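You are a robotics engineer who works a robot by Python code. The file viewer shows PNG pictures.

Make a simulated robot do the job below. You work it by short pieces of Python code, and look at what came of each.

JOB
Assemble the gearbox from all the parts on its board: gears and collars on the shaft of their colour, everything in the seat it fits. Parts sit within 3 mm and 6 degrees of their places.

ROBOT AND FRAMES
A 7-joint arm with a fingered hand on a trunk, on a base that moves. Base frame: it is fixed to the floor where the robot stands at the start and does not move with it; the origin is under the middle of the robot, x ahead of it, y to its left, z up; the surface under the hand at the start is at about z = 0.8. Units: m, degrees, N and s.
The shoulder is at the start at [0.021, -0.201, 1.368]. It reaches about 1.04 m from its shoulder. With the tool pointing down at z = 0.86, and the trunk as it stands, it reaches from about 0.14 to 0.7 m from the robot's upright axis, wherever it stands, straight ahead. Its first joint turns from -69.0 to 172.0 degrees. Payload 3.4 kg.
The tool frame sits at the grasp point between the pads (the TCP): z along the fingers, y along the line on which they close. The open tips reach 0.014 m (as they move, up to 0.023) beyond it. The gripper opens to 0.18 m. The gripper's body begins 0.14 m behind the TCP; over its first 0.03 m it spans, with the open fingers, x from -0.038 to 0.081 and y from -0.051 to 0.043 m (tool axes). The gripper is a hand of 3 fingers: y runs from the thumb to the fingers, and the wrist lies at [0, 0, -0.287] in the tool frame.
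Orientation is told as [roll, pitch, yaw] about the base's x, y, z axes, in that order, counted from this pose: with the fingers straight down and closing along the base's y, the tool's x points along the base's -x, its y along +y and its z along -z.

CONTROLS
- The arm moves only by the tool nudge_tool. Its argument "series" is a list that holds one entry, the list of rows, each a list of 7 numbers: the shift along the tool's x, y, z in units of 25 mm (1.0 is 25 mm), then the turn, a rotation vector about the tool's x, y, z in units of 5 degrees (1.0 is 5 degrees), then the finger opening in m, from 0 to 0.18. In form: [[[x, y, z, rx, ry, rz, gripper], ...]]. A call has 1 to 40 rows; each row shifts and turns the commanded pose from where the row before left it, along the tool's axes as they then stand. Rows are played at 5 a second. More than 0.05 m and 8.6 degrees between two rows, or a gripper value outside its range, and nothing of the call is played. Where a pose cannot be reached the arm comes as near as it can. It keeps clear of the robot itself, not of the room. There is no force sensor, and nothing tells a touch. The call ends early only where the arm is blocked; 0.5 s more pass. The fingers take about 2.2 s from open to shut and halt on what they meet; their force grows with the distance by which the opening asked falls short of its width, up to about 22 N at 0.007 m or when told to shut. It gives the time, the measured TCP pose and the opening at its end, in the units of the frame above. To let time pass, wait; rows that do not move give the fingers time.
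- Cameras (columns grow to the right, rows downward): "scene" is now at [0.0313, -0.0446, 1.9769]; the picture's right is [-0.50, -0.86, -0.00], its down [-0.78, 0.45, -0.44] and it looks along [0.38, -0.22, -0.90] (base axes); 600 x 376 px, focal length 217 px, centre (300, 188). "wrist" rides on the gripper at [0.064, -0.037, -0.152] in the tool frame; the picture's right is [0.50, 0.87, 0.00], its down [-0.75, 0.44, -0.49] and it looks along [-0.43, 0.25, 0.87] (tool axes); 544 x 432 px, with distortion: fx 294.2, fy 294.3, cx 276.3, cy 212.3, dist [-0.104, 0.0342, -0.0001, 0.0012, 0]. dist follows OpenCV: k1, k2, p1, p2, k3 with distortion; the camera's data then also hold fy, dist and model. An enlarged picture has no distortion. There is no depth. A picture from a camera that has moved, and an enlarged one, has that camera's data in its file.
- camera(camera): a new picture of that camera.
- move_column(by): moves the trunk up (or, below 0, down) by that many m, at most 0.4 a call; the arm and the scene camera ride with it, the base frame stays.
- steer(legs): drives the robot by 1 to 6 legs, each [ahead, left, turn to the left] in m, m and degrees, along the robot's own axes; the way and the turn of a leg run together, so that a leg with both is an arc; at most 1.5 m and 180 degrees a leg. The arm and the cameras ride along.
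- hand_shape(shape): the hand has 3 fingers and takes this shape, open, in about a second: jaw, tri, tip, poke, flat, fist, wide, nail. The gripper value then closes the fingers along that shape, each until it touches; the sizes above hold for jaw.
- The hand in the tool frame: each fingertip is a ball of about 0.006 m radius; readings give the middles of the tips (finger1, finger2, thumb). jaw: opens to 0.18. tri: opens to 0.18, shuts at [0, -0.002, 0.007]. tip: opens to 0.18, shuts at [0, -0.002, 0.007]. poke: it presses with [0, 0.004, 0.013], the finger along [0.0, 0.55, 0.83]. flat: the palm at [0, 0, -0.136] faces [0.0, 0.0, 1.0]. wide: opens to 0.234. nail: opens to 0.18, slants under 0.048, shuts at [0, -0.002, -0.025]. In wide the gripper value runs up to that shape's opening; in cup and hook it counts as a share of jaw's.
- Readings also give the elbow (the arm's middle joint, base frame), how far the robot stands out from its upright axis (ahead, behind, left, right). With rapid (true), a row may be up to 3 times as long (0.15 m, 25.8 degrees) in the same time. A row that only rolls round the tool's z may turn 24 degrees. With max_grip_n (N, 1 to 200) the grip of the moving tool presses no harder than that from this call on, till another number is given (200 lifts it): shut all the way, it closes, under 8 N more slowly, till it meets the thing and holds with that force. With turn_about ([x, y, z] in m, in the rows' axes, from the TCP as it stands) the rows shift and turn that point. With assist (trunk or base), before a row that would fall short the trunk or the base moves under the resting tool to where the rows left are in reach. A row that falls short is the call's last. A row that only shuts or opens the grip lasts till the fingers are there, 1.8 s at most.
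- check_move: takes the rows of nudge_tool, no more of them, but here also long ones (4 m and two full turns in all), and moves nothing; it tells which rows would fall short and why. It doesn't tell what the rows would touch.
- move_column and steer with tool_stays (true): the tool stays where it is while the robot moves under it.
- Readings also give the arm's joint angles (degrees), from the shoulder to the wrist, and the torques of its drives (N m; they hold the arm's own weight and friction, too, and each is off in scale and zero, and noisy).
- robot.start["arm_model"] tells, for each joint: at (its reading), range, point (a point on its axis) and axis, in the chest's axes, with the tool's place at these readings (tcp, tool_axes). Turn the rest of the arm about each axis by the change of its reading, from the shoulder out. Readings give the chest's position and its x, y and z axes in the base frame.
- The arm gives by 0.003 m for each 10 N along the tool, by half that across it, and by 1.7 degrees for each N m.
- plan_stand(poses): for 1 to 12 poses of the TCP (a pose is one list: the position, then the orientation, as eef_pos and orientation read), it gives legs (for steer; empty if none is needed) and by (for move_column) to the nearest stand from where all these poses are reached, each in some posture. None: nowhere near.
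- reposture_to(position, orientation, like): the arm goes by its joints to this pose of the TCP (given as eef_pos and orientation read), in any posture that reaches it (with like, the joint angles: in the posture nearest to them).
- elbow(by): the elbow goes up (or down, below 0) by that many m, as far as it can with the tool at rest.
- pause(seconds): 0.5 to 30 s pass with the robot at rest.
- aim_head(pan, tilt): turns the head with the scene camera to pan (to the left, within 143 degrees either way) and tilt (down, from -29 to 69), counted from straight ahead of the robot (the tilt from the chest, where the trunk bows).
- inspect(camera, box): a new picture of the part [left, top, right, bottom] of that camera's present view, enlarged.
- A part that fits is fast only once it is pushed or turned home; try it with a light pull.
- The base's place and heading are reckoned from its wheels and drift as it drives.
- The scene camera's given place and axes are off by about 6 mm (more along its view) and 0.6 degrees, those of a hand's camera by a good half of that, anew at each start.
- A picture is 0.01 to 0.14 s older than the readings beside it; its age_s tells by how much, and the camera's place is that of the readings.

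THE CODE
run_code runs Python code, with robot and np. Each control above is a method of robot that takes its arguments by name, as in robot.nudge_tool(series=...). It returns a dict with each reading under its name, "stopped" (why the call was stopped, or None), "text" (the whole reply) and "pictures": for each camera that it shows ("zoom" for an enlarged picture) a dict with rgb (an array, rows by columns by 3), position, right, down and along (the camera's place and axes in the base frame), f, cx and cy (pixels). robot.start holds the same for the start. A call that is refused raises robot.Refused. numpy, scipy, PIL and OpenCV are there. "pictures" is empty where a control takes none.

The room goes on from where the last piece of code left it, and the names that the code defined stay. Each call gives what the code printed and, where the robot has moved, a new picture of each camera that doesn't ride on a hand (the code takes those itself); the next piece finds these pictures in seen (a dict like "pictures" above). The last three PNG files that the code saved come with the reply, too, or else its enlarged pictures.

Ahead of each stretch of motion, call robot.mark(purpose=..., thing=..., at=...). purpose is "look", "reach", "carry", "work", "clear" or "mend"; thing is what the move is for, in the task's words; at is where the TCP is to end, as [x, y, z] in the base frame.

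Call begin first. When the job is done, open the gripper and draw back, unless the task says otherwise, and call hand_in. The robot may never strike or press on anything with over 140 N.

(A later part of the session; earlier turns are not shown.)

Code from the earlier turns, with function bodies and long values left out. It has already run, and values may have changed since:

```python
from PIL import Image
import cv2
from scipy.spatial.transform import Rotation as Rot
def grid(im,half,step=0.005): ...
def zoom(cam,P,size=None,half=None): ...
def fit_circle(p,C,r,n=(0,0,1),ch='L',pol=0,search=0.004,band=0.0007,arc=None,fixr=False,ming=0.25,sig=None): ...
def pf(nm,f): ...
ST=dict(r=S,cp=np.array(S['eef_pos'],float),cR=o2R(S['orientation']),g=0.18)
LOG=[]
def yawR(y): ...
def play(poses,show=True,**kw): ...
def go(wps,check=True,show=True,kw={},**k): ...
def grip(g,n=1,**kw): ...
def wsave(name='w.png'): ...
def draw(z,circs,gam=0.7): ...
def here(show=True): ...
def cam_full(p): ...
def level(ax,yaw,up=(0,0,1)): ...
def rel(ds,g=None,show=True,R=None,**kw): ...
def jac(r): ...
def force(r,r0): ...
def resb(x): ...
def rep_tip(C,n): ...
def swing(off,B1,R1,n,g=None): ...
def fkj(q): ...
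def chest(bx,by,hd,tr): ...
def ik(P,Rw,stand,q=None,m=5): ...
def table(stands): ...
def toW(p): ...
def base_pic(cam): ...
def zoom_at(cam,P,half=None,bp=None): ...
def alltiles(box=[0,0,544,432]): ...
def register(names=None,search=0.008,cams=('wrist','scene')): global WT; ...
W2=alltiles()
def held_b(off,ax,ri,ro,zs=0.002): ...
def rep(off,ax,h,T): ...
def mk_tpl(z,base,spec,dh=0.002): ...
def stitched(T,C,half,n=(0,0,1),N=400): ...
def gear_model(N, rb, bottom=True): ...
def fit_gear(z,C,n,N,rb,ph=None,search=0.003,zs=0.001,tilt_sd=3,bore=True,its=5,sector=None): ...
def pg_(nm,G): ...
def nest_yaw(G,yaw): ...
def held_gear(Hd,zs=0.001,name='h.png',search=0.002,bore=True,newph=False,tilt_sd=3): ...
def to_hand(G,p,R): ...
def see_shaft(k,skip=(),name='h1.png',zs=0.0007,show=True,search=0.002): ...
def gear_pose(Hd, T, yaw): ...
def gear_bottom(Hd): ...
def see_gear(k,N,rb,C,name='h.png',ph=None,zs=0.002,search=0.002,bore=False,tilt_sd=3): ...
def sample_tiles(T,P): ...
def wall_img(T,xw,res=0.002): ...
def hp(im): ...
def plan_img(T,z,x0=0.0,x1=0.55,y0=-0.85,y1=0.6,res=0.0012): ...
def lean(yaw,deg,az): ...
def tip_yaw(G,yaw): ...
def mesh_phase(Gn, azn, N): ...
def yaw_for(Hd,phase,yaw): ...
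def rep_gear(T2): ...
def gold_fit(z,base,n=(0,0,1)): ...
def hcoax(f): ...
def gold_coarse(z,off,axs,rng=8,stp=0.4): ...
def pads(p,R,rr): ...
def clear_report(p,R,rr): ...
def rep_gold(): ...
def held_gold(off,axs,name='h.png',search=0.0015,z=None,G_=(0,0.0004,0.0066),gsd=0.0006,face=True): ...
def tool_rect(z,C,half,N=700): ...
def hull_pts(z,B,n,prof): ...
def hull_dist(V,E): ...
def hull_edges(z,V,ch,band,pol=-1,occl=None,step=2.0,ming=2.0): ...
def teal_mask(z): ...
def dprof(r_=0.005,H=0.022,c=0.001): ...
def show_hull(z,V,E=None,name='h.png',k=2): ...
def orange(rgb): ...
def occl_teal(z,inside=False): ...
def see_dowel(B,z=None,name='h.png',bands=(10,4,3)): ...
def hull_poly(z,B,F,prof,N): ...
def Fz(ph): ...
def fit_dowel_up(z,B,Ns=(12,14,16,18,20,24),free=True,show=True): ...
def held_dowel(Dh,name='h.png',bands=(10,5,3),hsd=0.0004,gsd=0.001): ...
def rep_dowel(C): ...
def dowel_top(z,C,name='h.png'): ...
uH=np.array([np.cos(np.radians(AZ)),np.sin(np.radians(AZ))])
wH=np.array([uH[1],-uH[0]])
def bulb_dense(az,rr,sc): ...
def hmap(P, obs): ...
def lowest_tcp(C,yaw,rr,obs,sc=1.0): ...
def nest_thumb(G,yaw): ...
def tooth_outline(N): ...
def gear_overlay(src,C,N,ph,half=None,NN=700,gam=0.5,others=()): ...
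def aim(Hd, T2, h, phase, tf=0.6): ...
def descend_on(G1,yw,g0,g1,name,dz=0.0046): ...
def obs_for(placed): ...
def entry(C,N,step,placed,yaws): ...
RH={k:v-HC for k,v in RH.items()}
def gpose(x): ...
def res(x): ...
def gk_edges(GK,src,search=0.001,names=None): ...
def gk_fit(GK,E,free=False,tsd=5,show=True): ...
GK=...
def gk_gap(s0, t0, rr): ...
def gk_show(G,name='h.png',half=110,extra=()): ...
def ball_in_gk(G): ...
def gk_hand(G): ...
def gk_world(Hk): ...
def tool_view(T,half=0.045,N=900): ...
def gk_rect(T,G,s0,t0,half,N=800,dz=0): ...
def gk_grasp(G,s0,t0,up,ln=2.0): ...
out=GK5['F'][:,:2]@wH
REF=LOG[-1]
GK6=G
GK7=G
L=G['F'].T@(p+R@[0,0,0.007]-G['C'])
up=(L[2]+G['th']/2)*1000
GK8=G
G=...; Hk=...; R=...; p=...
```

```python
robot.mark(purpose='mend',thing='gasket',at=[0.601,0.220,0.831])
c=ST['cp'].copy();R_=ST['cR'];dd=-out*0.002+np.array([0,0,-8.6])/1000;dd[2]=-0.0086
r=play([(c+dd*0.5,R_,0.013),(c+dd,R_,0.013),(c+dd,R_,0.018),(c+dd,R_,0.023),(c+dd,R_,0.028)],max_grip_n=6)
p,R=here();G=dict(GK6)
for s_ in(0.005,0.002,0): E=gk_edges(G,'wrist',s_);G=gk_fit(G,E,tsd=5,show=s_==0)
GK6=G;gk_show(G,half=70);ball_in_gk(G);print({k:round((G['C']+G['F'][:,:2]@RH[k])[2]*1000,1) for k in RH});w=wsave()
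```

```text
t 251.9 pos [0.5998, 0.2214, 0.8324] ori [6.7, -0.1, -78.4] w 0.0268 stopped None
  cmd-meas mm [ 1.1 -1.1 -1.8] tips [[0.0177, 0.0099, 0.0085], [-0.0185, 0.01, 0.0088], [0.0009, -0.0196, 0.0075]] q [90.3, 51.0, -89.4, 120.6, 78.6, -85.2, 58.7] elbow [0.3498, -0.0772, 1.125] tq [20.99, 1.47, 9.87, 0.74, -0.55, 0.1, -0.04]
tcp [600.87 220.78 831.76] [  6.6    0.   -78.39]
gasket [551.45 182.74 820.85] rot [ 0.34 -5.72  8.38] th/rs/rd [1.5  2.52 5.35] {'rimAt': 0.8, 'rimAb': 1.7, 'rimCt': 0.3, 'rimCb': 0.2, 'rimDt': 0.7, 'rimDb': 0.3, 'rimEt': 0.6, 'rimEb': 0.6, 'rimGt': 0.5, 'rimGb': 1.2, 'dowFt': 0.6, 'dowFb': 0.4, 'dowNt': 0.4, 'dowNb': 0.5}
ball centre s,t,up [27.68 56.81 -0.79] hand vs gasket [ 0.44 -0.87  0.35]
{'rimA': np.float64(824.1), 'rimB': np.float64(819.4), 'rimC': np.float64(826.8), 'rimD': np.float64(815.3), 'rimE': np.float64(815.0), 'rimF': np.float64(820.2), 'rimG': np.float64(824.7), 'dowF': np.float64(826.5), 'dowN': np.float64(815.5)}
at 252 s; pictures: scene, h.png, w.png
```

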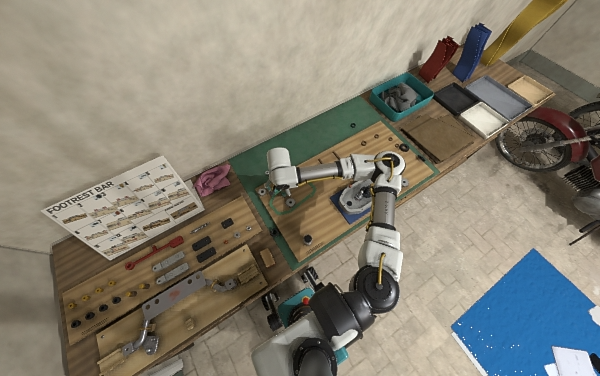

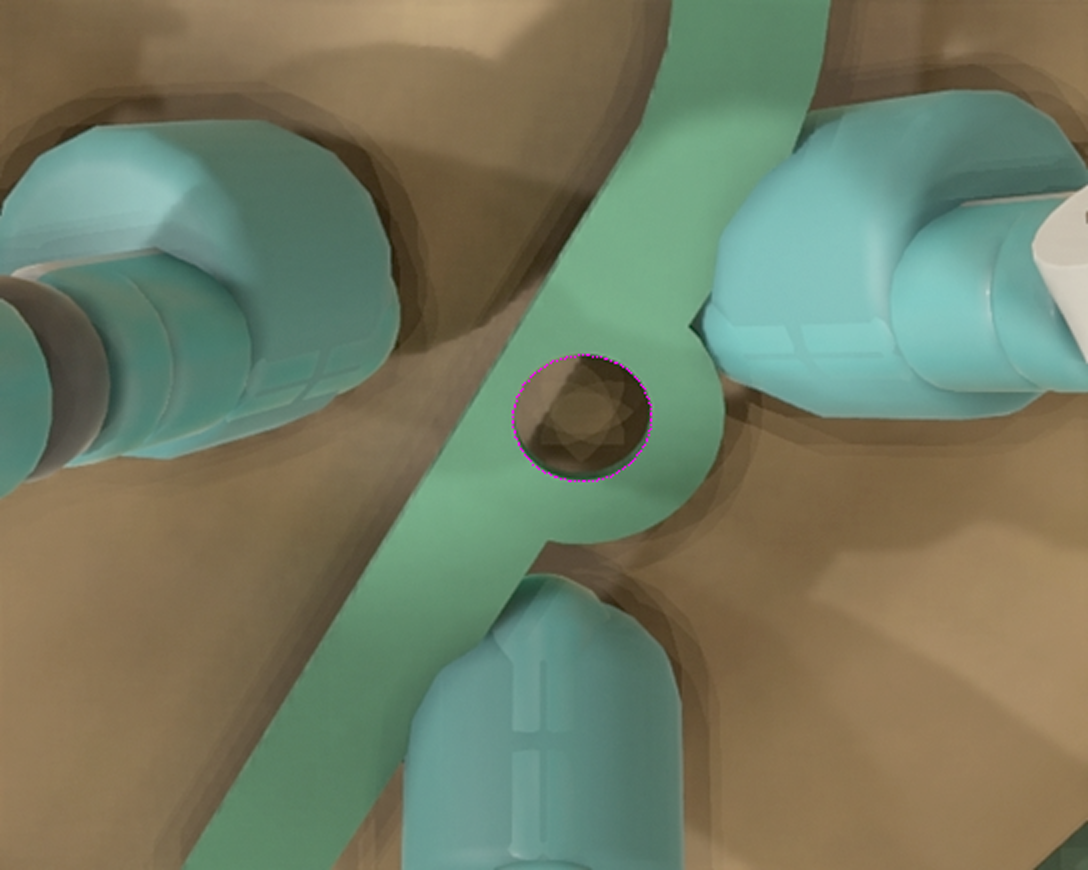

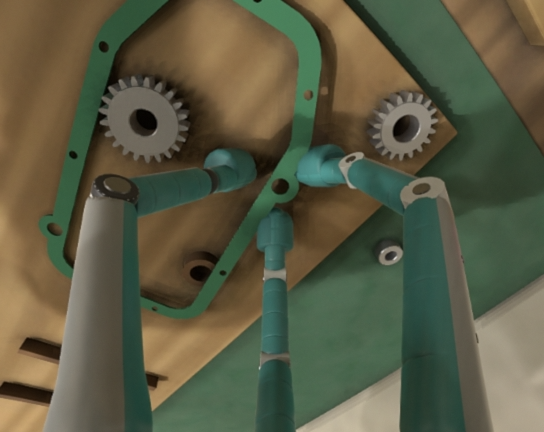

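```python
sv=GK6['F'][:,:2]@uH;tv=GK6['F'][:,:2]@wH;d=sv*3.4+tv*3.1;d[2]=0.2
r=rel([d*0.6,d],show=False)
p,R=here();G=dict(GK6)
for s_ in(0.004,0.002,0): E=gk_edges(G,'wrist',s_);G=gk_fit(G,E,tsd=5,show=s_==0)
GK6=G;gk_show(G,half=70);ball_in_gk(G);print({k:round((G['C']+G['F'][:,:2]@RH[k])[2]*1000,1) for k in RH})
```

```text
tcp [602.38 223.86 831.05] [  6.7   -0.18 -78.41]
gasket [550.73 182.4  819.11] rot [ 0.12 -4.66  8.42] th/rs/rd [1.5  2.52 5.35] {'rimAt': 0.6, 'rimAb': 1.7, 'rimCt': 0.6, 'rimCb': 0.4, 'rimDt': 0.7, 'rimDb': 0.4, 'rimEt': 0.5, 'rimEb': 0.6, 'rimGt': 0.6, 'rimGb': 0.9, 'dowFt': 0.7, 'dowFb': 0.5, 'dowNt': 0.4, 'dowNb': 0.4}
ball centre s,t,up [30.53 59.79  1.16] hand vs gasket [ 0.41 -2.05  0.32]
{'rimA': np.float64(822.1), 'rimB': np.float64(818.2), 'rimC': np.float64(824.1), 'rimD': np.float64(814.6), 'rimE': np.float64(814.2), 'rimF': np.float64(818.3), 'rimG': np.float64(822.0), 'dowF': np.float64(823.6), 'dowN': np.float64(815.0)}
at 253 s; pictures: scene, h.png
```

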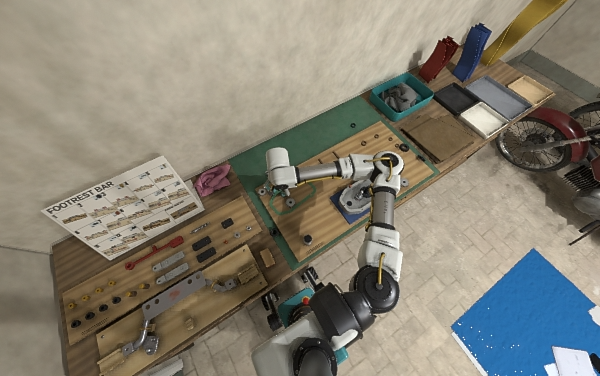

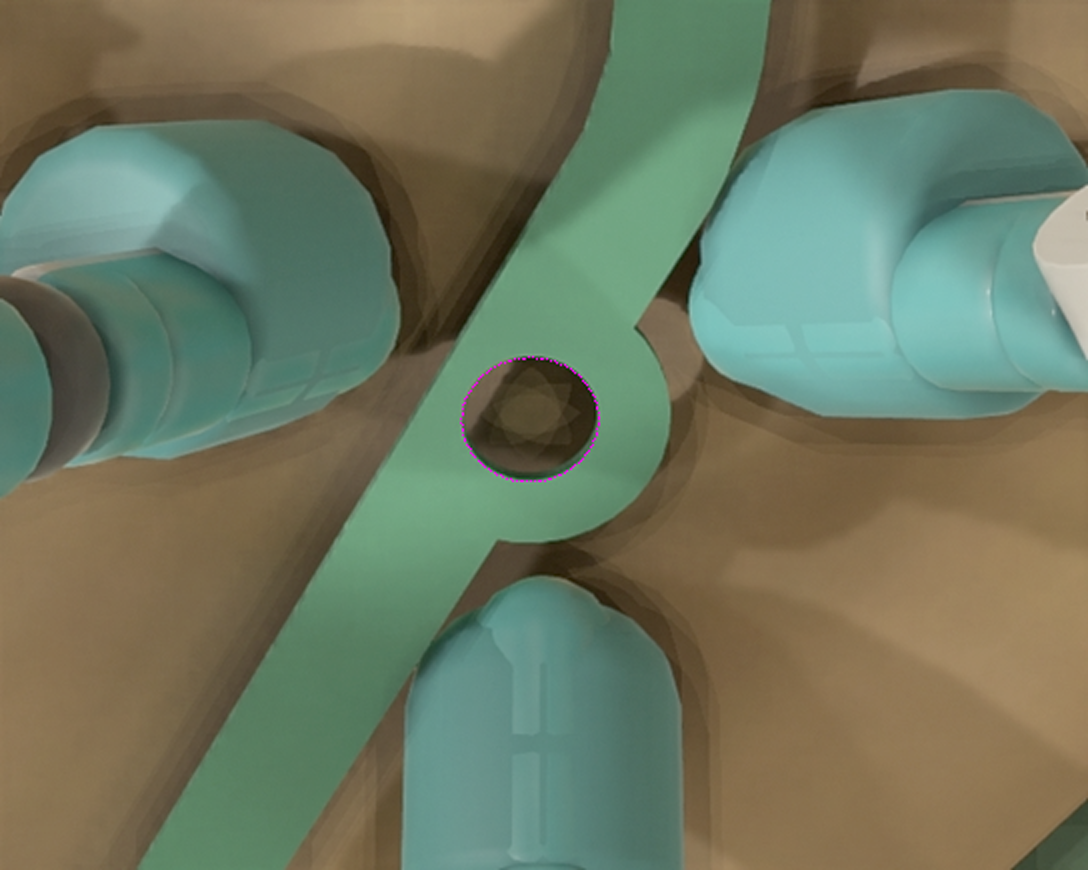

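```python
r=grip(0.016,max_grip_n=6)
p,R=here();G=GK6
for s_ in(0.003,0.001,0): E=gk_edges(G,'wrist',s_);G=gk_fit(G,E,tsd=5,show=False)
GK7=G;ball_in_gk(G);L=G['F'].T@(p+R@[0,0,0.007]-G['C']);up=(L[2]+G['th']/2)*1000
if -2<up<2:
    robot.mark(purpose='carry',thing='gasket',at=[0.442,-0.059,0.875])
    Hk=gk_hand(G);R1=level(Hk['F'][:,2],R);ob=np.array([0,0,0.007])
    r=play(swing(ob,p+R@ob+[0,0,0.008],R1,4))
    p,R=here();G=gk_world(Hk)
    for s_ in(0.008,0.003,0.001,0): E=gk_edges(G,'wrist',s_);G=gk_fit(G,E,tsd=8,show=s_==0)
    GK8=G;ball_in_gk(G)
gk_show(G,half=70);print({k:round((G['C']+G['F'][:,:2]@RH[k])[2]*1000,1) for k in RH});w=wsave()
```

```text
t 253.8 pos [0.6004, 0.2253, 0.8301] ori [6.6, -0.2, -78.3] w 0.012 stopped None
  cmd-meas mm [ 2.  -1.4  1. ] tips [[0.0057, 0.003, 0.0051], [-0.0061, 0.0031, 0.0046], [-0.0005, -0.009, 0.0048]] q [90.2, 50.4, -89.4, 120.2, 78.5, -85.2, 58.9] elbow [0.3499, -0.0787, 1.1248] tq [21.28, 1.58, 9.76, 1.0, -0.52, 0.1, -0.04]
tcp [602.13 224.32 830.86] [  6.71  -0.17 -78.38]
ball centre s,t,up [ 32.35  57.62 -12.76] hand vs gasket [0.57 4.44 0.92]
{'rimA': np.float64(833.1), 'rimB': np.float64(823.8), 'rimC': np.float64(838.2), 'rimD': np.float64(815.7), 'rimE': np.float64(815.0), 'rimF': np.float64(825.0), 'rimG': np.float64(833.8), 'dowF': np.float64(837.3), 'dowN': np.float64(816.3)}
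at 254 s; pictures: scene, h.png, w.png
```

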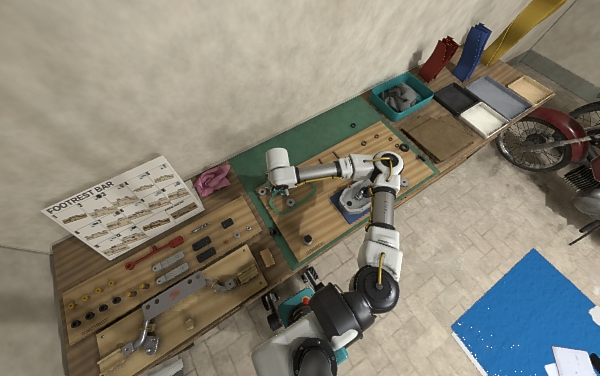

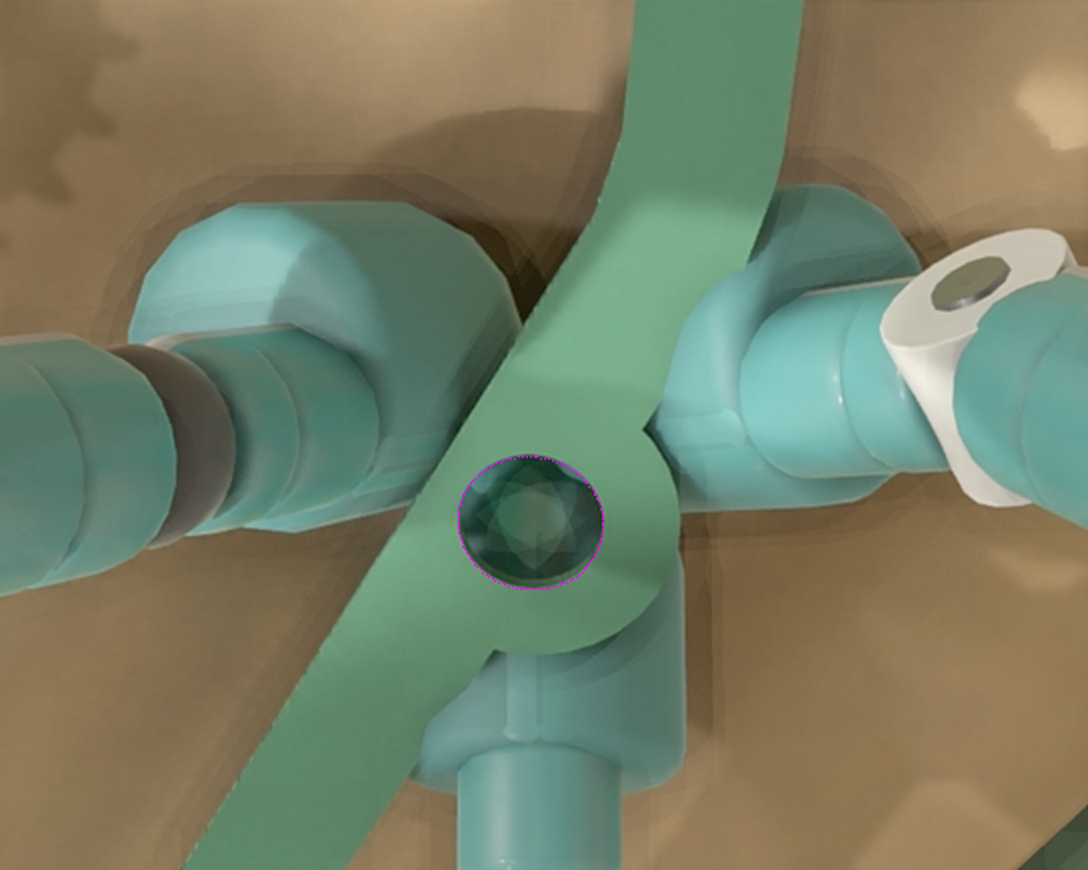

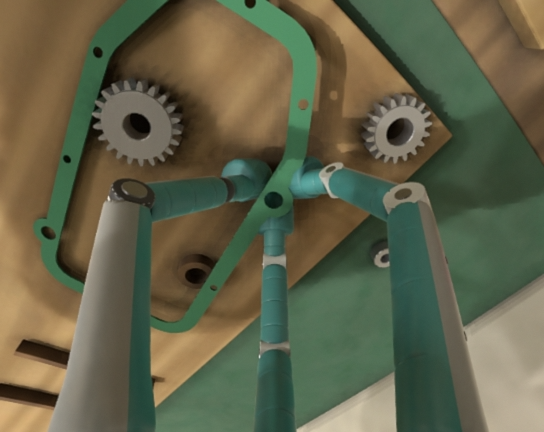

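```python
c=ST['cp'].copy();R_=ST['cR'];dd=np.array([0,0,0.0014])
r=play([(c,R_,0.02),(c+dd*0.5,R_,0.026),(c+dd,R_,0.032)],max_grip_n=4)
p,R=here();G=dict(GK6)
for s_ in(0.005,0.002,0): E=gk_edges(G,'wrist',s_);G=gk_fit(G,E,tsd=5,show=s_==0)
GK6=G;gk_show(G,half=70);ball_in_gk(G);print({k:round((G['C']+G['F'][:,:2]@RH[k])[2]*1000,1) for k in RH})
```

```text
t 255.3 pos [0.6015, 0.2252, 0.832] ori [6.6, -0.2, -78.3] w 0.0325 stopped None
  cmd-meas mm [ 0.6 -0.9  0.3] tips [[0.0191, 0.0117, 0.0067], [-0.0186, 0.0109, 0.0074], [0.0, -0.0216, 0.0063]] q [90.3, 50.3, -89.3, 120.1, 78.7, -85.3, 58.8] elbow [0.3499, -0.0787, 1.1248] tq [21.8, 1.93, 10.05, 1.06, -0.43, 0.08, -0.09]
tcp [602.14 224.66 830.82] [ 6.610e+00  4.000e-02 -7.841e+01]
gasket [550.61 182.55 817.94] rot [ 0.3  -4.52  8.13] th/rs/rd [1.5  2.52 5.35] {'rimAt': 0.6, 'rimAb': 1.8, 'rimCt': 0.6, 'rimCb': 0.4, 'rimDt': 0.7, 'rimDb': 0.3, 'rimEt': 0.6, 'rimEb': 0.6, 'rimGt': 0.4, 'rimGb': 1.0, 'dowFt': 0.6, 'dowFb': 0.5, 'dowNt': 0.3, 'dowNb': 0.5}
ball centre s,t,up [31.52 59.7   2.12] hand vs gasket [ 0.44 -2.07  0.59]
{'rimA': np.float64(820.5), 'rimB': np.float64(816.7), 'rimC': np.float64(822.6), 'rimD': np.float64(813.5), 'rimE': np.float64(813.3), 'rimF': np.float64(817.5), 'rimG': np.float64(821.1), 'dowF': np.float64(822.4), 'dowN': np.float64(813.7)}
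at 255 s; pictures: scene, h.png
```

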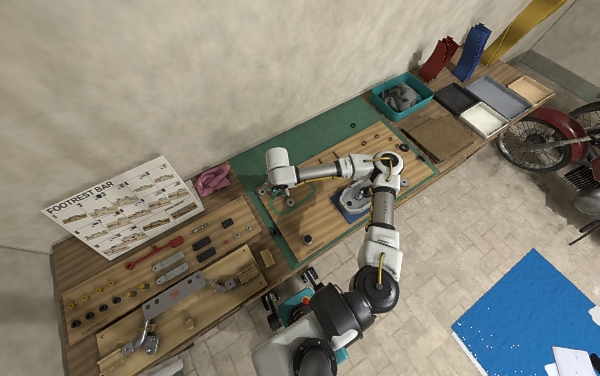

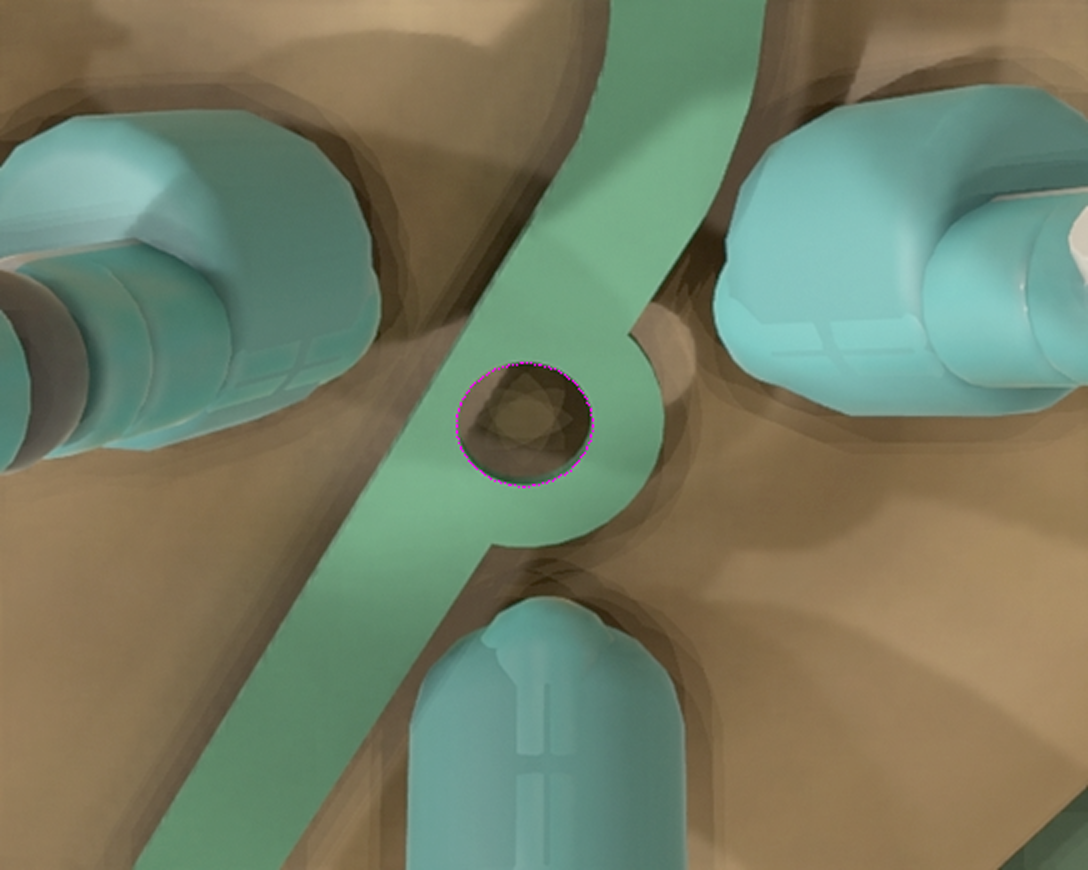

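```python
c=ST['cp'].copy()+[0,0,0.0006];R_=ST['cR']
r=play([(c,R_,0.024)],show=False)
p,R=here();G=GK6
for s_ in(0.002,0): E=gk_edges(G,'wrist',s_);G=gk_fit(G,E,tsd=5,show=False)
ball_in_gk(G);print(LOG[-1]['fingertips']);gk_show(G,half=70,name='h1.png')
r=grip(0.0,max_grip_n=4)
p,R=here()
for s_ in(0.003,0.001,0): E=gk_edges(G,'wrist',s_);G=gk_fit(G,E,tsd=5,show=False)
GK7=G;ball_in_gk(G);gk_show(G,half=70);print({k:round((G['C']+G['F'][:,:2]@RH[k])[2]*1000,1) for k in RH})
```

```text
tcp [602.6  223.85 831.83] [ 6.69e+00 -7.00e-02 -7.83e+01]
ball centre s,t,up [31.05 60.06  3.34] hand vs gasket [ 0.43 -2.08  0.38]
[[0.0153, 0.0091, 0.0069], [-0.0152, 0.0094, 0.0073], [-0.0007, -0.0185, 0.0063]]
t 257.6 pos [0.6012, 0.2247, 0.8342] ori [6.7, -0.1, -78.4] w 0.0073 stopped None
  cmd-meas mm [ 1.4 -0.9 -2.4] tips [[0.0059, 0.0036, 0.0069], [-0.0043, 0.0028, 0.0062], [0.0003, -0.0068, 0.0061]] q [90.4, 50.4, -89.2, 120.2, 78.8, -85.4, 58.8] elbow [0.3525, -0.0775, 1.1295] tq [21.34, 1.33, 9.79, 0.82, -0.58, 0.23, -0.06]
tcp [602.43 223.69 831.92] [  6.67  -0.08 -78.32]
ball centre s,t,up [30.46 56.09  8.51] hand vs gasket [ 3.83 -7.08  2.07]
{'rimA': np.float64(825.8), 'rimB': np.float64(826.2), 'rimC': np.float64(821.8), 'rimD': np.float64(820.7), 'rimE': np.float64(816.9), 'rimF': np.float64(813.1), 'rimG': np.float64(814.2), 'dowF': np.float64(817.2), 'dowN': np.float64(824.3)}
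at 258 s; pictures: scene, h1.png, h.png
```

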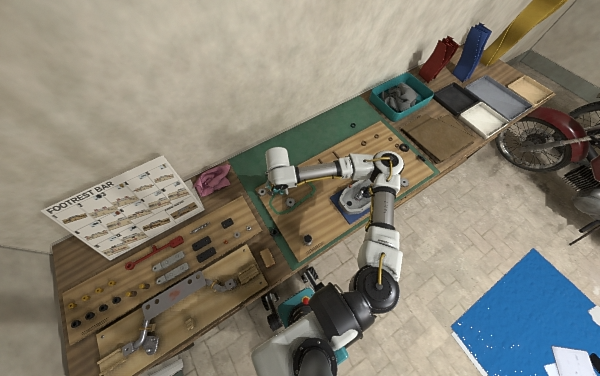

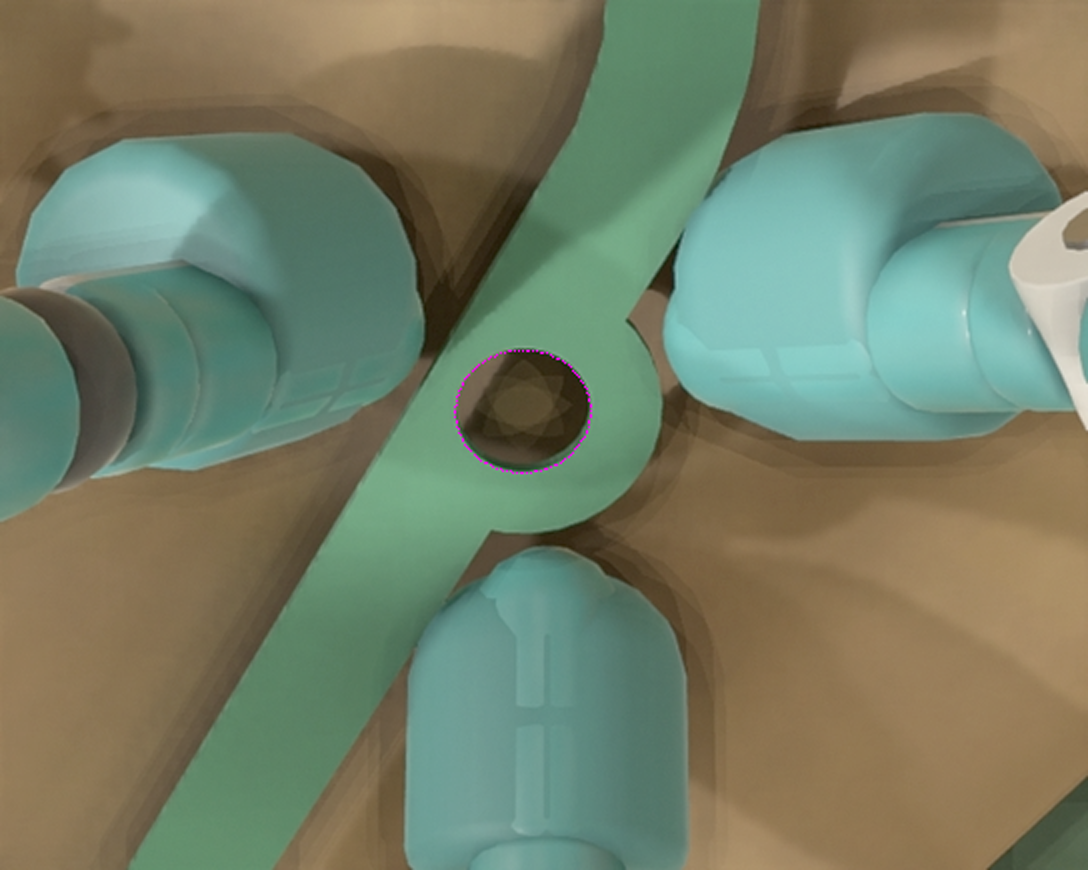

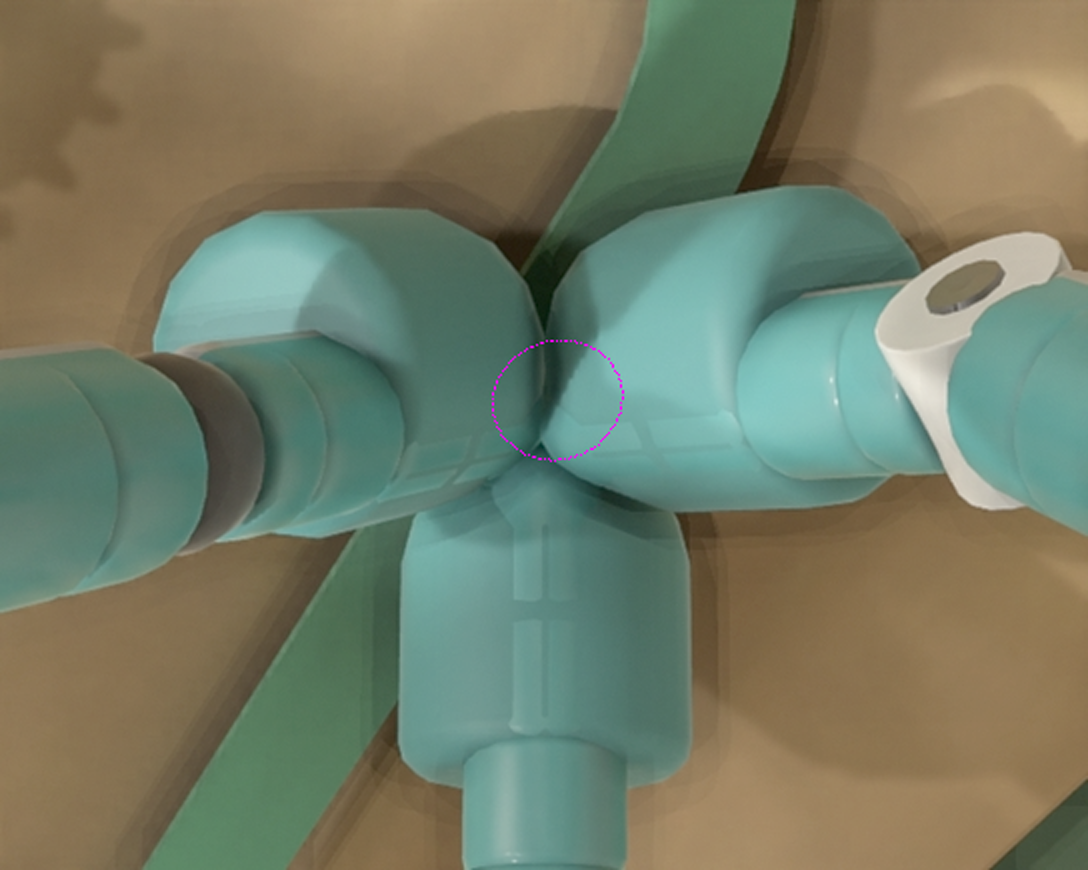

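```python
G=GK7;E=gk_edges(G,'wrist',0.0005);G=gk_fit(G,E,tsd=5);GK7=G
z=cam_full(zoom('wrist',[0.6064,0.1341,0.8223],size=0.03));f=fit_circle(z,[0.6055,0.135,0.8223],0.00805,pol=1,search=0.004);pf('ring bore',f)
L=G['F'].T@(f['C']-G['C']);print('ring s,t,z',np.round([L[:2]@uH*1000,L[:2]@wH*1000,L[2]*1000],1))
Image.fromarray(draw(z,[(f['C'],f['r']),(f['C'],0.013)])).save('h.png');w=wsave()
G0=GK
for s_ in(0.002,0): G0=gk_fit(G0,gk_edges(G0,W2,s_),show=False)
Image.fromarray(grid(gk_rect(W2,G0,75,0,70,N=840),0.07,0.005)).save('h1.png')
```

```text
gasket [552.88 184.22 819.57] rot [-3.48  0.16  6.57] th/rs/rd [1.5  2.52 5.35] {'rimBt': 1.0, 'rimBb': 1.8, 'rimCt': 0.6, 'rimCb': 0.7, 'rimDt': 0.7, 'rimDb': 0.7, 'rimEt': 0.5, 'rimEb': 0.9, 'rimGt': 0.6, 'rimGb': 0.5, 'dowNt': 0.8, 'dowNb': 0.5}
ring bore [605.22 135.11 822.3 ] r 8.03 rms 0.033 frac 0.73
ring s,t,z [-57.1  43.6  -0.3]
at 258 s; pictures: h.png, w.png, h1.png
```

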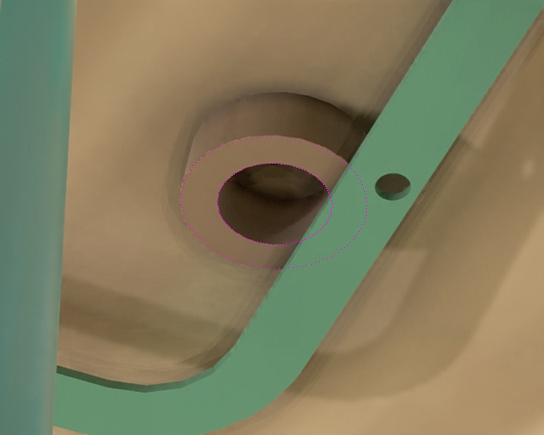

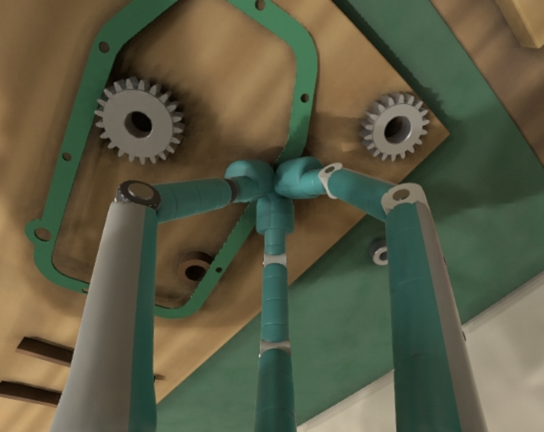

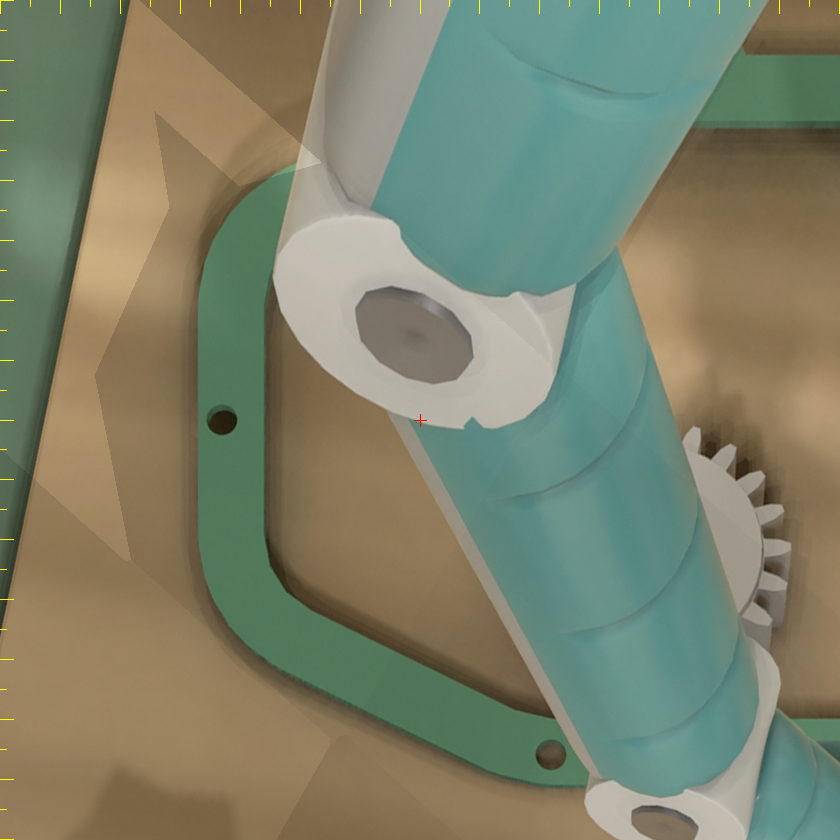

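```python
Gp=dict(GK6);Gp['C']=GK6['C']+[0.002,0.0015,0];Gp['F']=Rot.from_euler('z',-1.5,degrees=True).as_matrix()@GK6['F']
def gk_pt(G,s,t,dz=0): return G['C']+G['F']@np.array([*((s*uH+t*wH)/1000),dz/1000])
def gk_yaw(G): v=G['F'][:,:2]@uH;return np.degrees(np.arctan2(v[1],v[0]))-90
pk=gk_pt(Gp,-101.7,8);pk[2]=0.8115+0.0148;Rk=yawR(gk_yaw(Gp));print(pk,gk_yaw(Gp))
robot.mark(purpose='mend',thing='gasket',at=[float(x) for x in pk]);p0=ST['cp'].copy()
r=go([(p0+[0,0,0.014],None,0.0),(p0+[0,-0.01,0.035],None,0.004),(pk+[0,0.01,0.04],Rk,0.028),(pk+[0,0,0.024],Rk,0.028)],v=0.03,v0=0.005,v1=0.007,blend=0.012,wmax=8)
p,R=here();G=Gp
for s_ in(0.005,0.002,0): E=gk_edges(G,'wrist',s_);G=gk_fit(G,E,tsd=2,show=s_==0)
GK8=G;gk_show(G,half=110);ball_in_gk(G);print({k:round((G['C']+G['F'][:,:2]@RH[k])[2]*1000,1) for k in RH});w=wsave()
```

```text
[0.5772091  0.08504914 0.8263    ] 9.469311360803061
t 261.6 pos [0.5762, 0.0861, 0.8526] ori [-0.5, 0.1, 9.2] w 0.0285 stopped None
  cmd-meas mm [ 1.  -1.1 -2.3] tips [[0.017, 0.0111, 0.0072], [-0.0166, 0.0097, 0.0073], [0.0, -0.0202, 0.0067]] q [93.2, 63.8, -88.0, 117.1, 87.8, -90.4, -45.7] elbow [0.2847, -0.1321, 1.1433] tq [18.52, 1.46, 9.67, 0.32, -0.58, 0.13, -0.05]
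tcp [575.17  85.   851.6 ] [-0.52  0.15  9.41]
gasket [551.21 184.03 818.3 ] rot [ 0.21 -4.73  6.84] th/rs/rd [1.5  2.52 5.35] {'rimAt': 0.2, 'rimAb': 0.3, 'rimBt': 0.2, 'rimBb': 0.3, 'rimCt': 0.3, 'rimCb': 0.8, 'rimDt': 0.2, 'rimDb': 0.5, 'rimEt': 0.7, 'rimEb': 0.4, 'rimFt': 0.2, 'rimFb': 0.6, 'dowFt': 0.6, 'dowFb': 0.5, 'dowNt': 0.2, 'dowNb': 0.4}
ball centre s,t,up [-101.85    9.05   25.86] hand vs gasket [ 3.44  4.18 89.68]
{'rimA': np.float64(821.0), 'rimB': np.float64(817.1), 'rimC': np.float64(823.2), 'rimD': np.float64(813.7), 'rimE': np.float64(813.4), 'rimF': np.float64(817.7), 'rimG': np.float64(821.5), 'dowF': np.float64(822.9), 'dowN': np.float64(813.9)}
at 262 s; pictures: scene, h.png, w.png
```

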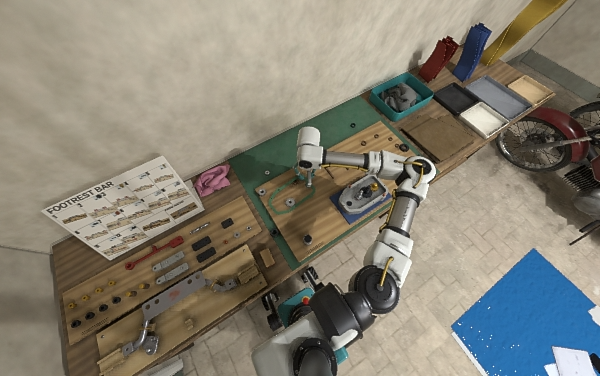

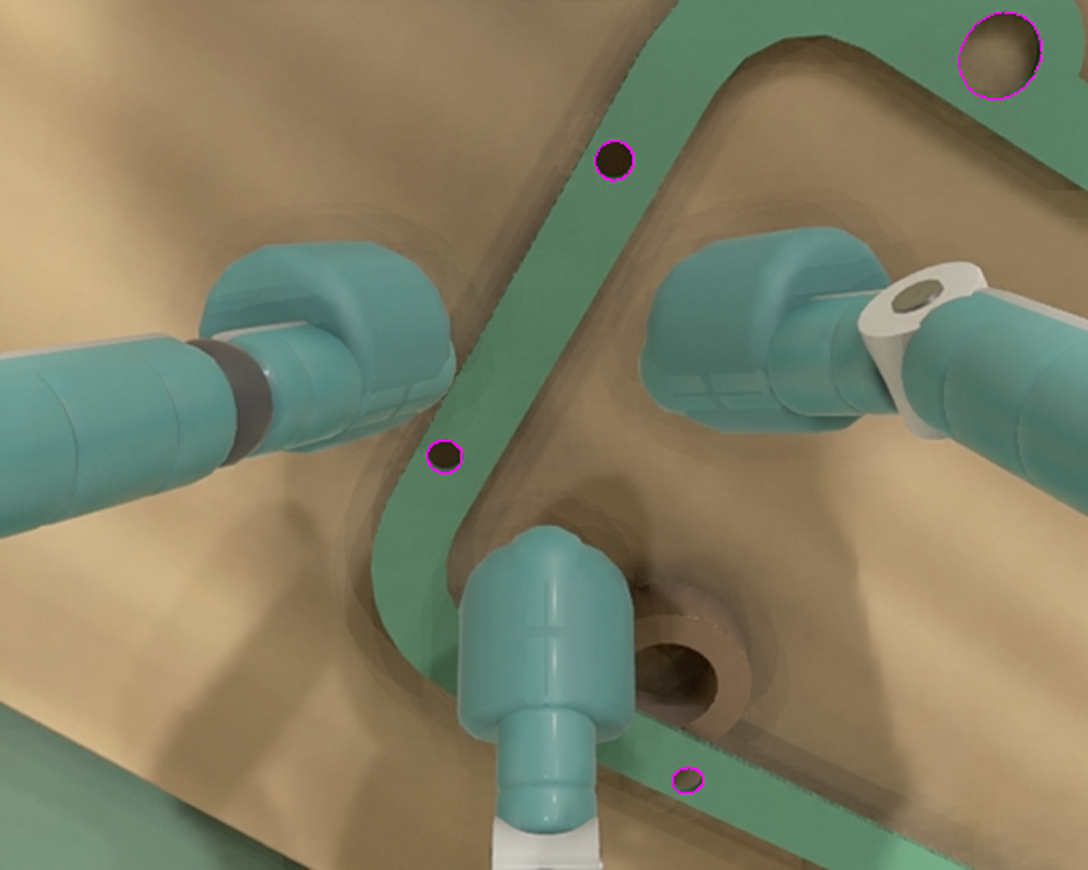

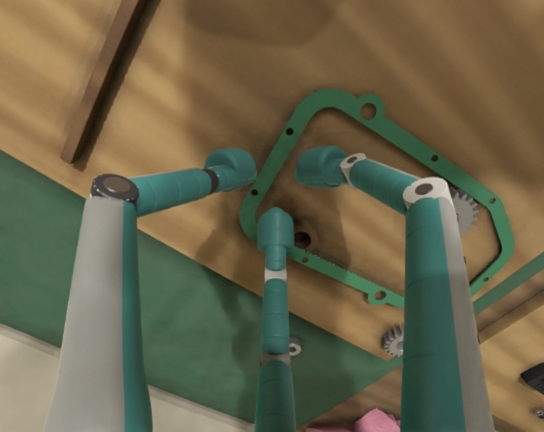

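```python
pk=gk_pt(GK8,-101.8,7.5);pk[2]=0.8255;Rk=yawR(gk_yaw(GK8));REF=LOG[-1]
r=go([(pk+[0,0,0.014],Rk,0.028),(pk,Rk,0.027)],v=0.009,v0=0.007,v1=0.003,blend=0.004,show=False);cmd=(ST['cp'].copy(),ST['cR'].copy())
p,R=here();G=GK8
for s_ in(0.002,0): E=gk_edges(G,'wrist',s_);G=gk_fit(G,E,tsd=2,show=s_==0)
GK9=G;gk_show(G,half=70);ball_in_gk(G);print(force(LOG[-1],REF),LOG[-1]['fingertips'],{k:round((G['C']+G['F'][:,:2]@RH[k])[2]*1000,1) for k in RH})
```

```text
tcp [577.96  86.61 827.61] [-0.01 -0.19  9.74]
gasket [552.91 185.23 818.29] rot [ 0.2  -4.69  6.7 ] th/rs/rd [1.5  2.52 5.35] {'rimAt': 0.6, 'rimAb': 0.3, 'rimBt': 0.2, 'rimBb': 0.5, 'rimCt': 0.4, 'rimCb': 0.9, 'rimDt': 0.3, 'rimDb': 0.6, 'rimEt': 0.4, 'rimEb': 0.5, 'rimFt': 0.4, 'rimFb': 1.2, 'dowFt': 0.5, 'dowFb': 0.3, 'dowNt': 0.3, 'dowNb': 0.5}
ball centre s,t,up [-101.41    8.51    1.84] hand vs gasket [ 3.6   3.47 90.14]
[ 0.9 -0.2  2.5] [[0.0173, 0.0087, 0.0069], [-0.0166, 0.0097, 0.0073], [0.0, -0.0202, 0.0067]] {'rimA': np.float64(821.0), 'rimB': np.float64(817.1), 'rimC': np.float64(823.2), 'rimD': np.float64(813.7), 'rimE': np.float64(813.5), 'rimF': np.float64(817.7), 'rimG': np.float64(821.4), 'dowF': np.float64(822.9), 'dowN': np.float64(813.9)}
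at 263 s; pictures: scene, h.png
```

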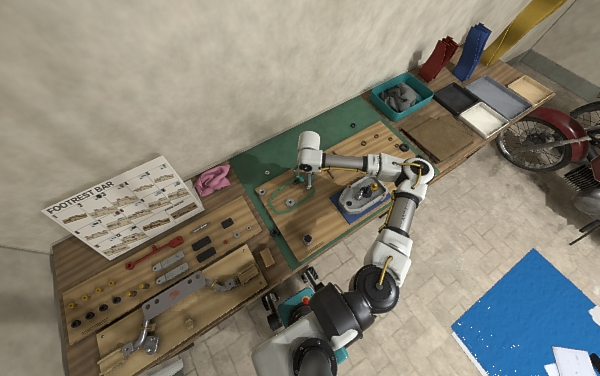

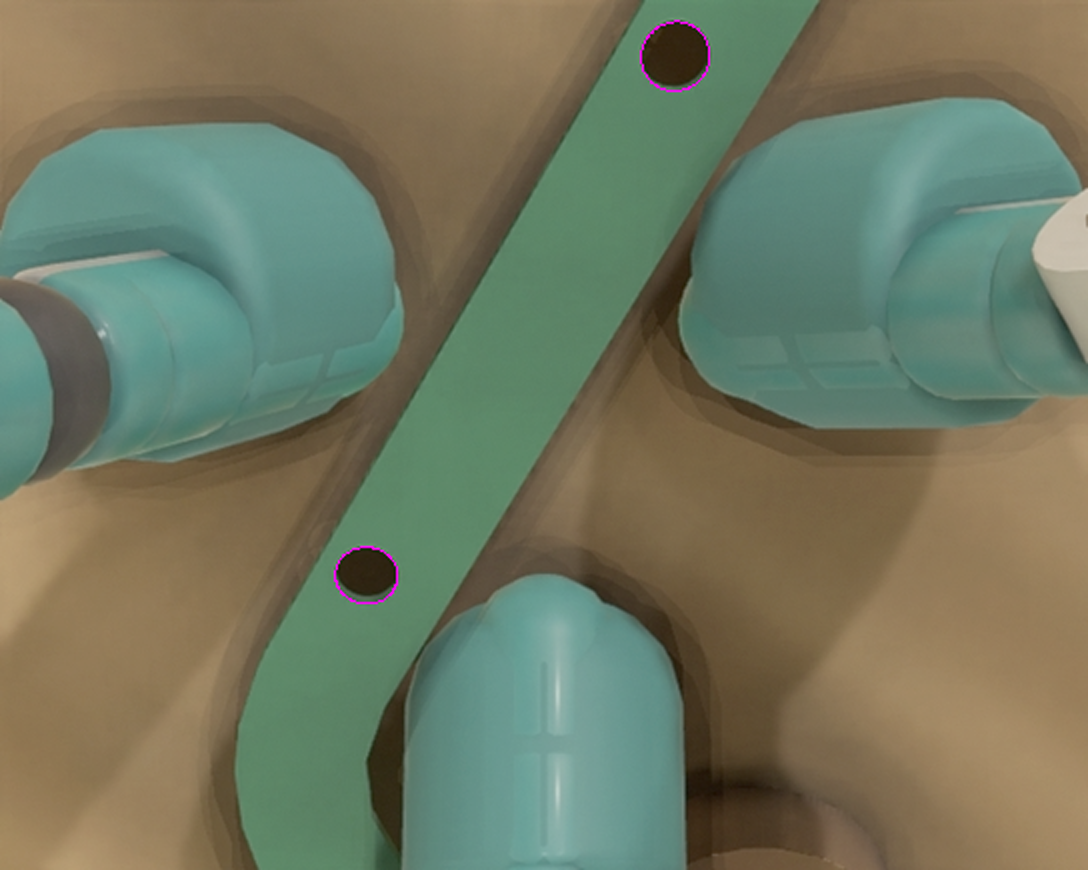

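```python
tv=GK9['F'][:,:2]@wH;tv[2]=0
c=cmd[0]+tv*0.0037+[0,0,-0.0005];ST['cp'],ST['cR']=cmd
r=play([(c,cmd[1],0.024),(c,cmd[1],0.0)],max_grip_n=16);cmd=(ST['cp'].copy(),ST['cR'].copy())
p,R=here();G=GK9
for s_ in(0.008,0.004,0.002,0): E=gk_edges(G,'wrist',s_);G=gk_fit(G,E,tsd=8,show=s_==0)
GK10=G;gk_show(G,half=110);ball_in_gk(G);print(force(LOG[-1],REF),{k:round((G['C']+G['F'][:,:2]@RH[k])[2]*1000,1) for k in RH});w=wsave()
```

```text
t 263.9 pos [0.58, 0.087, 0.8262] ori [0.0, -0.3, 9.8] w 0.0159 stopped None
  cmd-meas mm [-0.7 -1.4 -1.2] tips [[0.004, 0.0015, 0.0029], [-0.0045, 0.0023, 0.0033], [0.0001, -0.0098, 0.0044]] q [90.5, 63.3, -88.8, 116.0, 85.4, -87.4, -46.8] elbow [0.2854, -0.135, 1.134] tq [18.41, 2.15, 9.84, 0.89, -0.57, 0.19, -0.07]
tcp [582.64  85.69 824.62] [ 0.02 -0.18  9.86]
gasket [555.54 180.6  835.79] rot [11.72  1.24  7.57] th/rs/rd [1.5  2.53 5.35] {'rimAb': 0.4, 'rimBt': 0.3, 'rimBb': 0.2, 'rimCt': 0.9, 'rimCb': 0.7, 'rimDt': 1.1, 'rimDb': 0.7, 'dowNt': 0.4, 'dowNb': 0.4}
ball centre s,t,up [-99.89   9.45   2.99] hand vs gasket [-9.76  8.66 89.1 ]
[ 0.  -0.2 -0.2] {'rimA': np.float64(813.9), 'rimB': np.float64(813.8), 'rimC': np.float64(826.4), 'rimD': np.float64(833.5), 'rimE': np.float64(846.5), 'rimF': np.float64(857.9), 'rimG': np.float64(852.9), 'dowF': np.float64(842.3), 'dowN': np.float64(821.2)}
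at 264 s; pictures: scene, h.png, w.png
```

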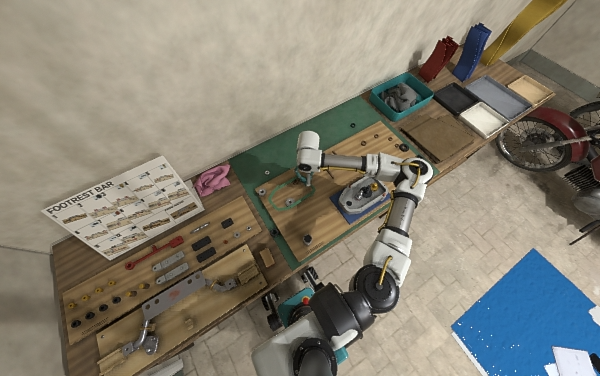

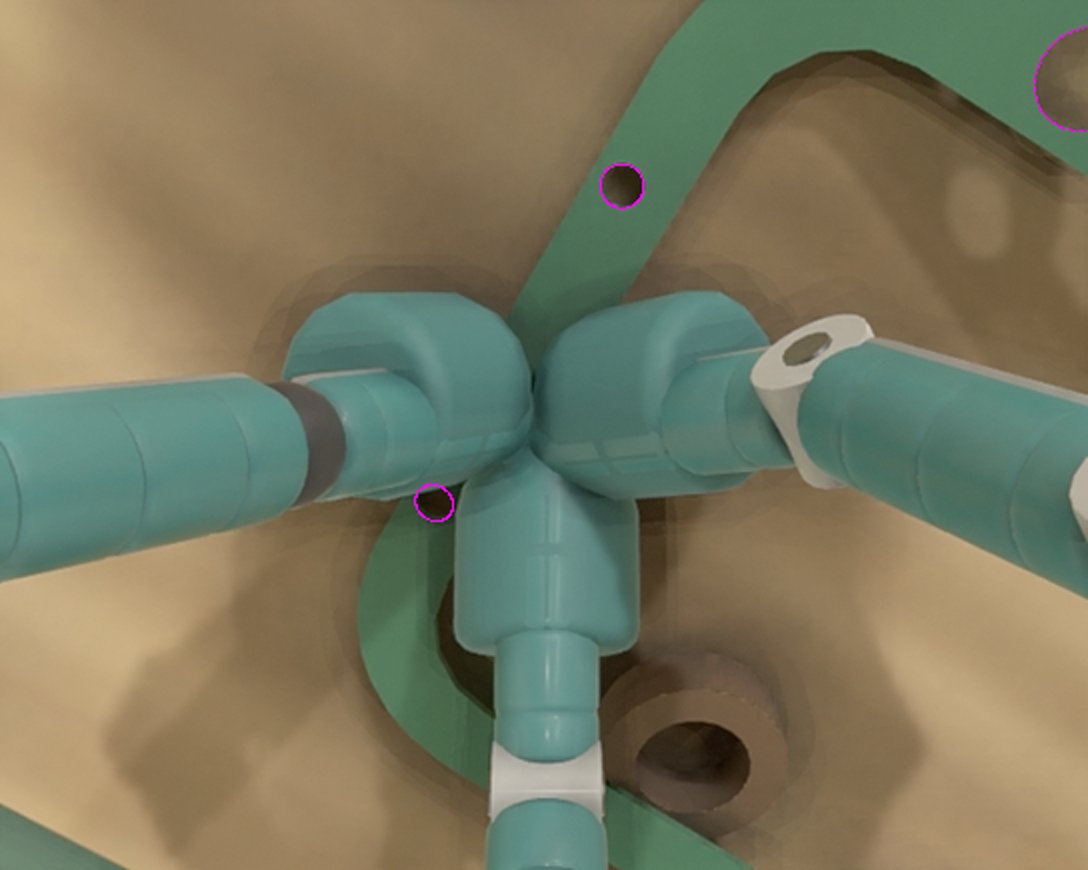

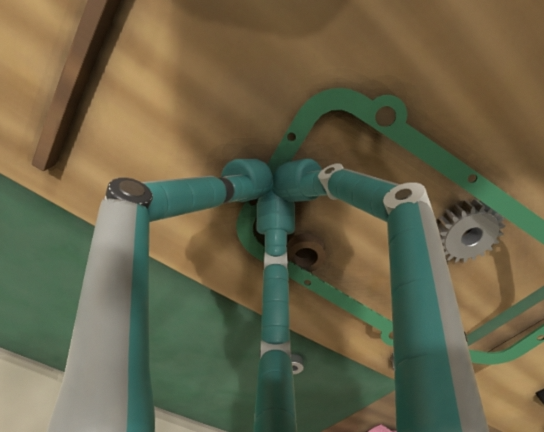

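```python
G=GK10
z=cam_full(zoom('wrist',[0.6064,0.1341,0.8223],size=0.03));f=fit_circle(z,[0.606,0.135,0.821],0.00805,pol=1,search=0.005);pf('ring bore',f)
L=G['F'].T@(f['C']-G['C']);print('ring s,t,z',np.round([L[:2]@uH*1000,L[:2]@wH*1000,L[2]*1000],1))
Image.fromarray(cv2.resize(draw(z,[(f['C'],f['r']),(f['C'],0.013)]),None,fx=1.5,fy=1.5)).save('h.png')
C21=np.array([0.519,0.209,0.8237]);z=cam_full(zoom('wrist',C21,size=0.03));G21=fit_gear(z,C21,(0,0,1),21,0.00715,search=0.006,zs=0.001,tilt_sd=0.5);pg_('s21',G21)
L=G['F'].T@(G21['C']-G['C']);print('s21 s,t,z',np.round([L[:2]@uH*1000,L[:2]@wH*1000,L[2]*1000],1))
zs_=zoom('scene',[0.56,0.18,0.83],half=45);Image.fromarray(cv2.resize((255*(zs_['rgb']/255.)**.8).astype(np.uint8),None,fx=2,fy=2,interpolation=cv2.INTER_CUBIC)).save('h1.png')
print(robot.start['text'][:3000])
```

```text
ring bore [607.22 133.13 821.  ] r 8.13 rms 0.046 frac 0.73
ring s,t,z [-57.9  42.2  -3.1]
s21 [523.   206.04 823.2 ] tilt [-0.07  0.03] phase 12.84 inl 0.71 {0: 0.02, 1: -0.018, 2: 0.062}
s21 s,t,z [ 27.7 -27.4 -18.6]
t: 0.0
eef_pos: [0.4221, -0.4835, 1.1444]
orientation: [0.0, 0.2, 0.0]
width: 0.1799
shape: jaw
fingertips: [[0.0827, 0.0476, 0.0068], [-0.0835, 0.0483, 0.0072], [0.0005, -0.0964, 0.0067]]
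joint angles: [79.4, 86.9, -68.0, 119.6, 94.7, -100.2, -57.1]
joint torques: [11.66, 3.88, 10.0, -0.22, -0.45, 0.08, -0.07]
elbow: [0.0746, -0.5842, 1.3666]
trunk travel left (down, up): [-0.473, 0.069]
robot x, y, heading: [-0.0011, -0.0053, -0.3]
stands out: [0.514, 0.257, 0.238, 0.664]
chest position: [0.0033, -0.0087, 1.3677]
chest axes: [[1.0, 0.0, -0.0041], [0.0, 1.0, 0.0061], [0.0041, -0.0061, 1.0]]
head pan, tilt: [-30.2, 63.8]
at 264 s; pictures: h.png, h1.png
```

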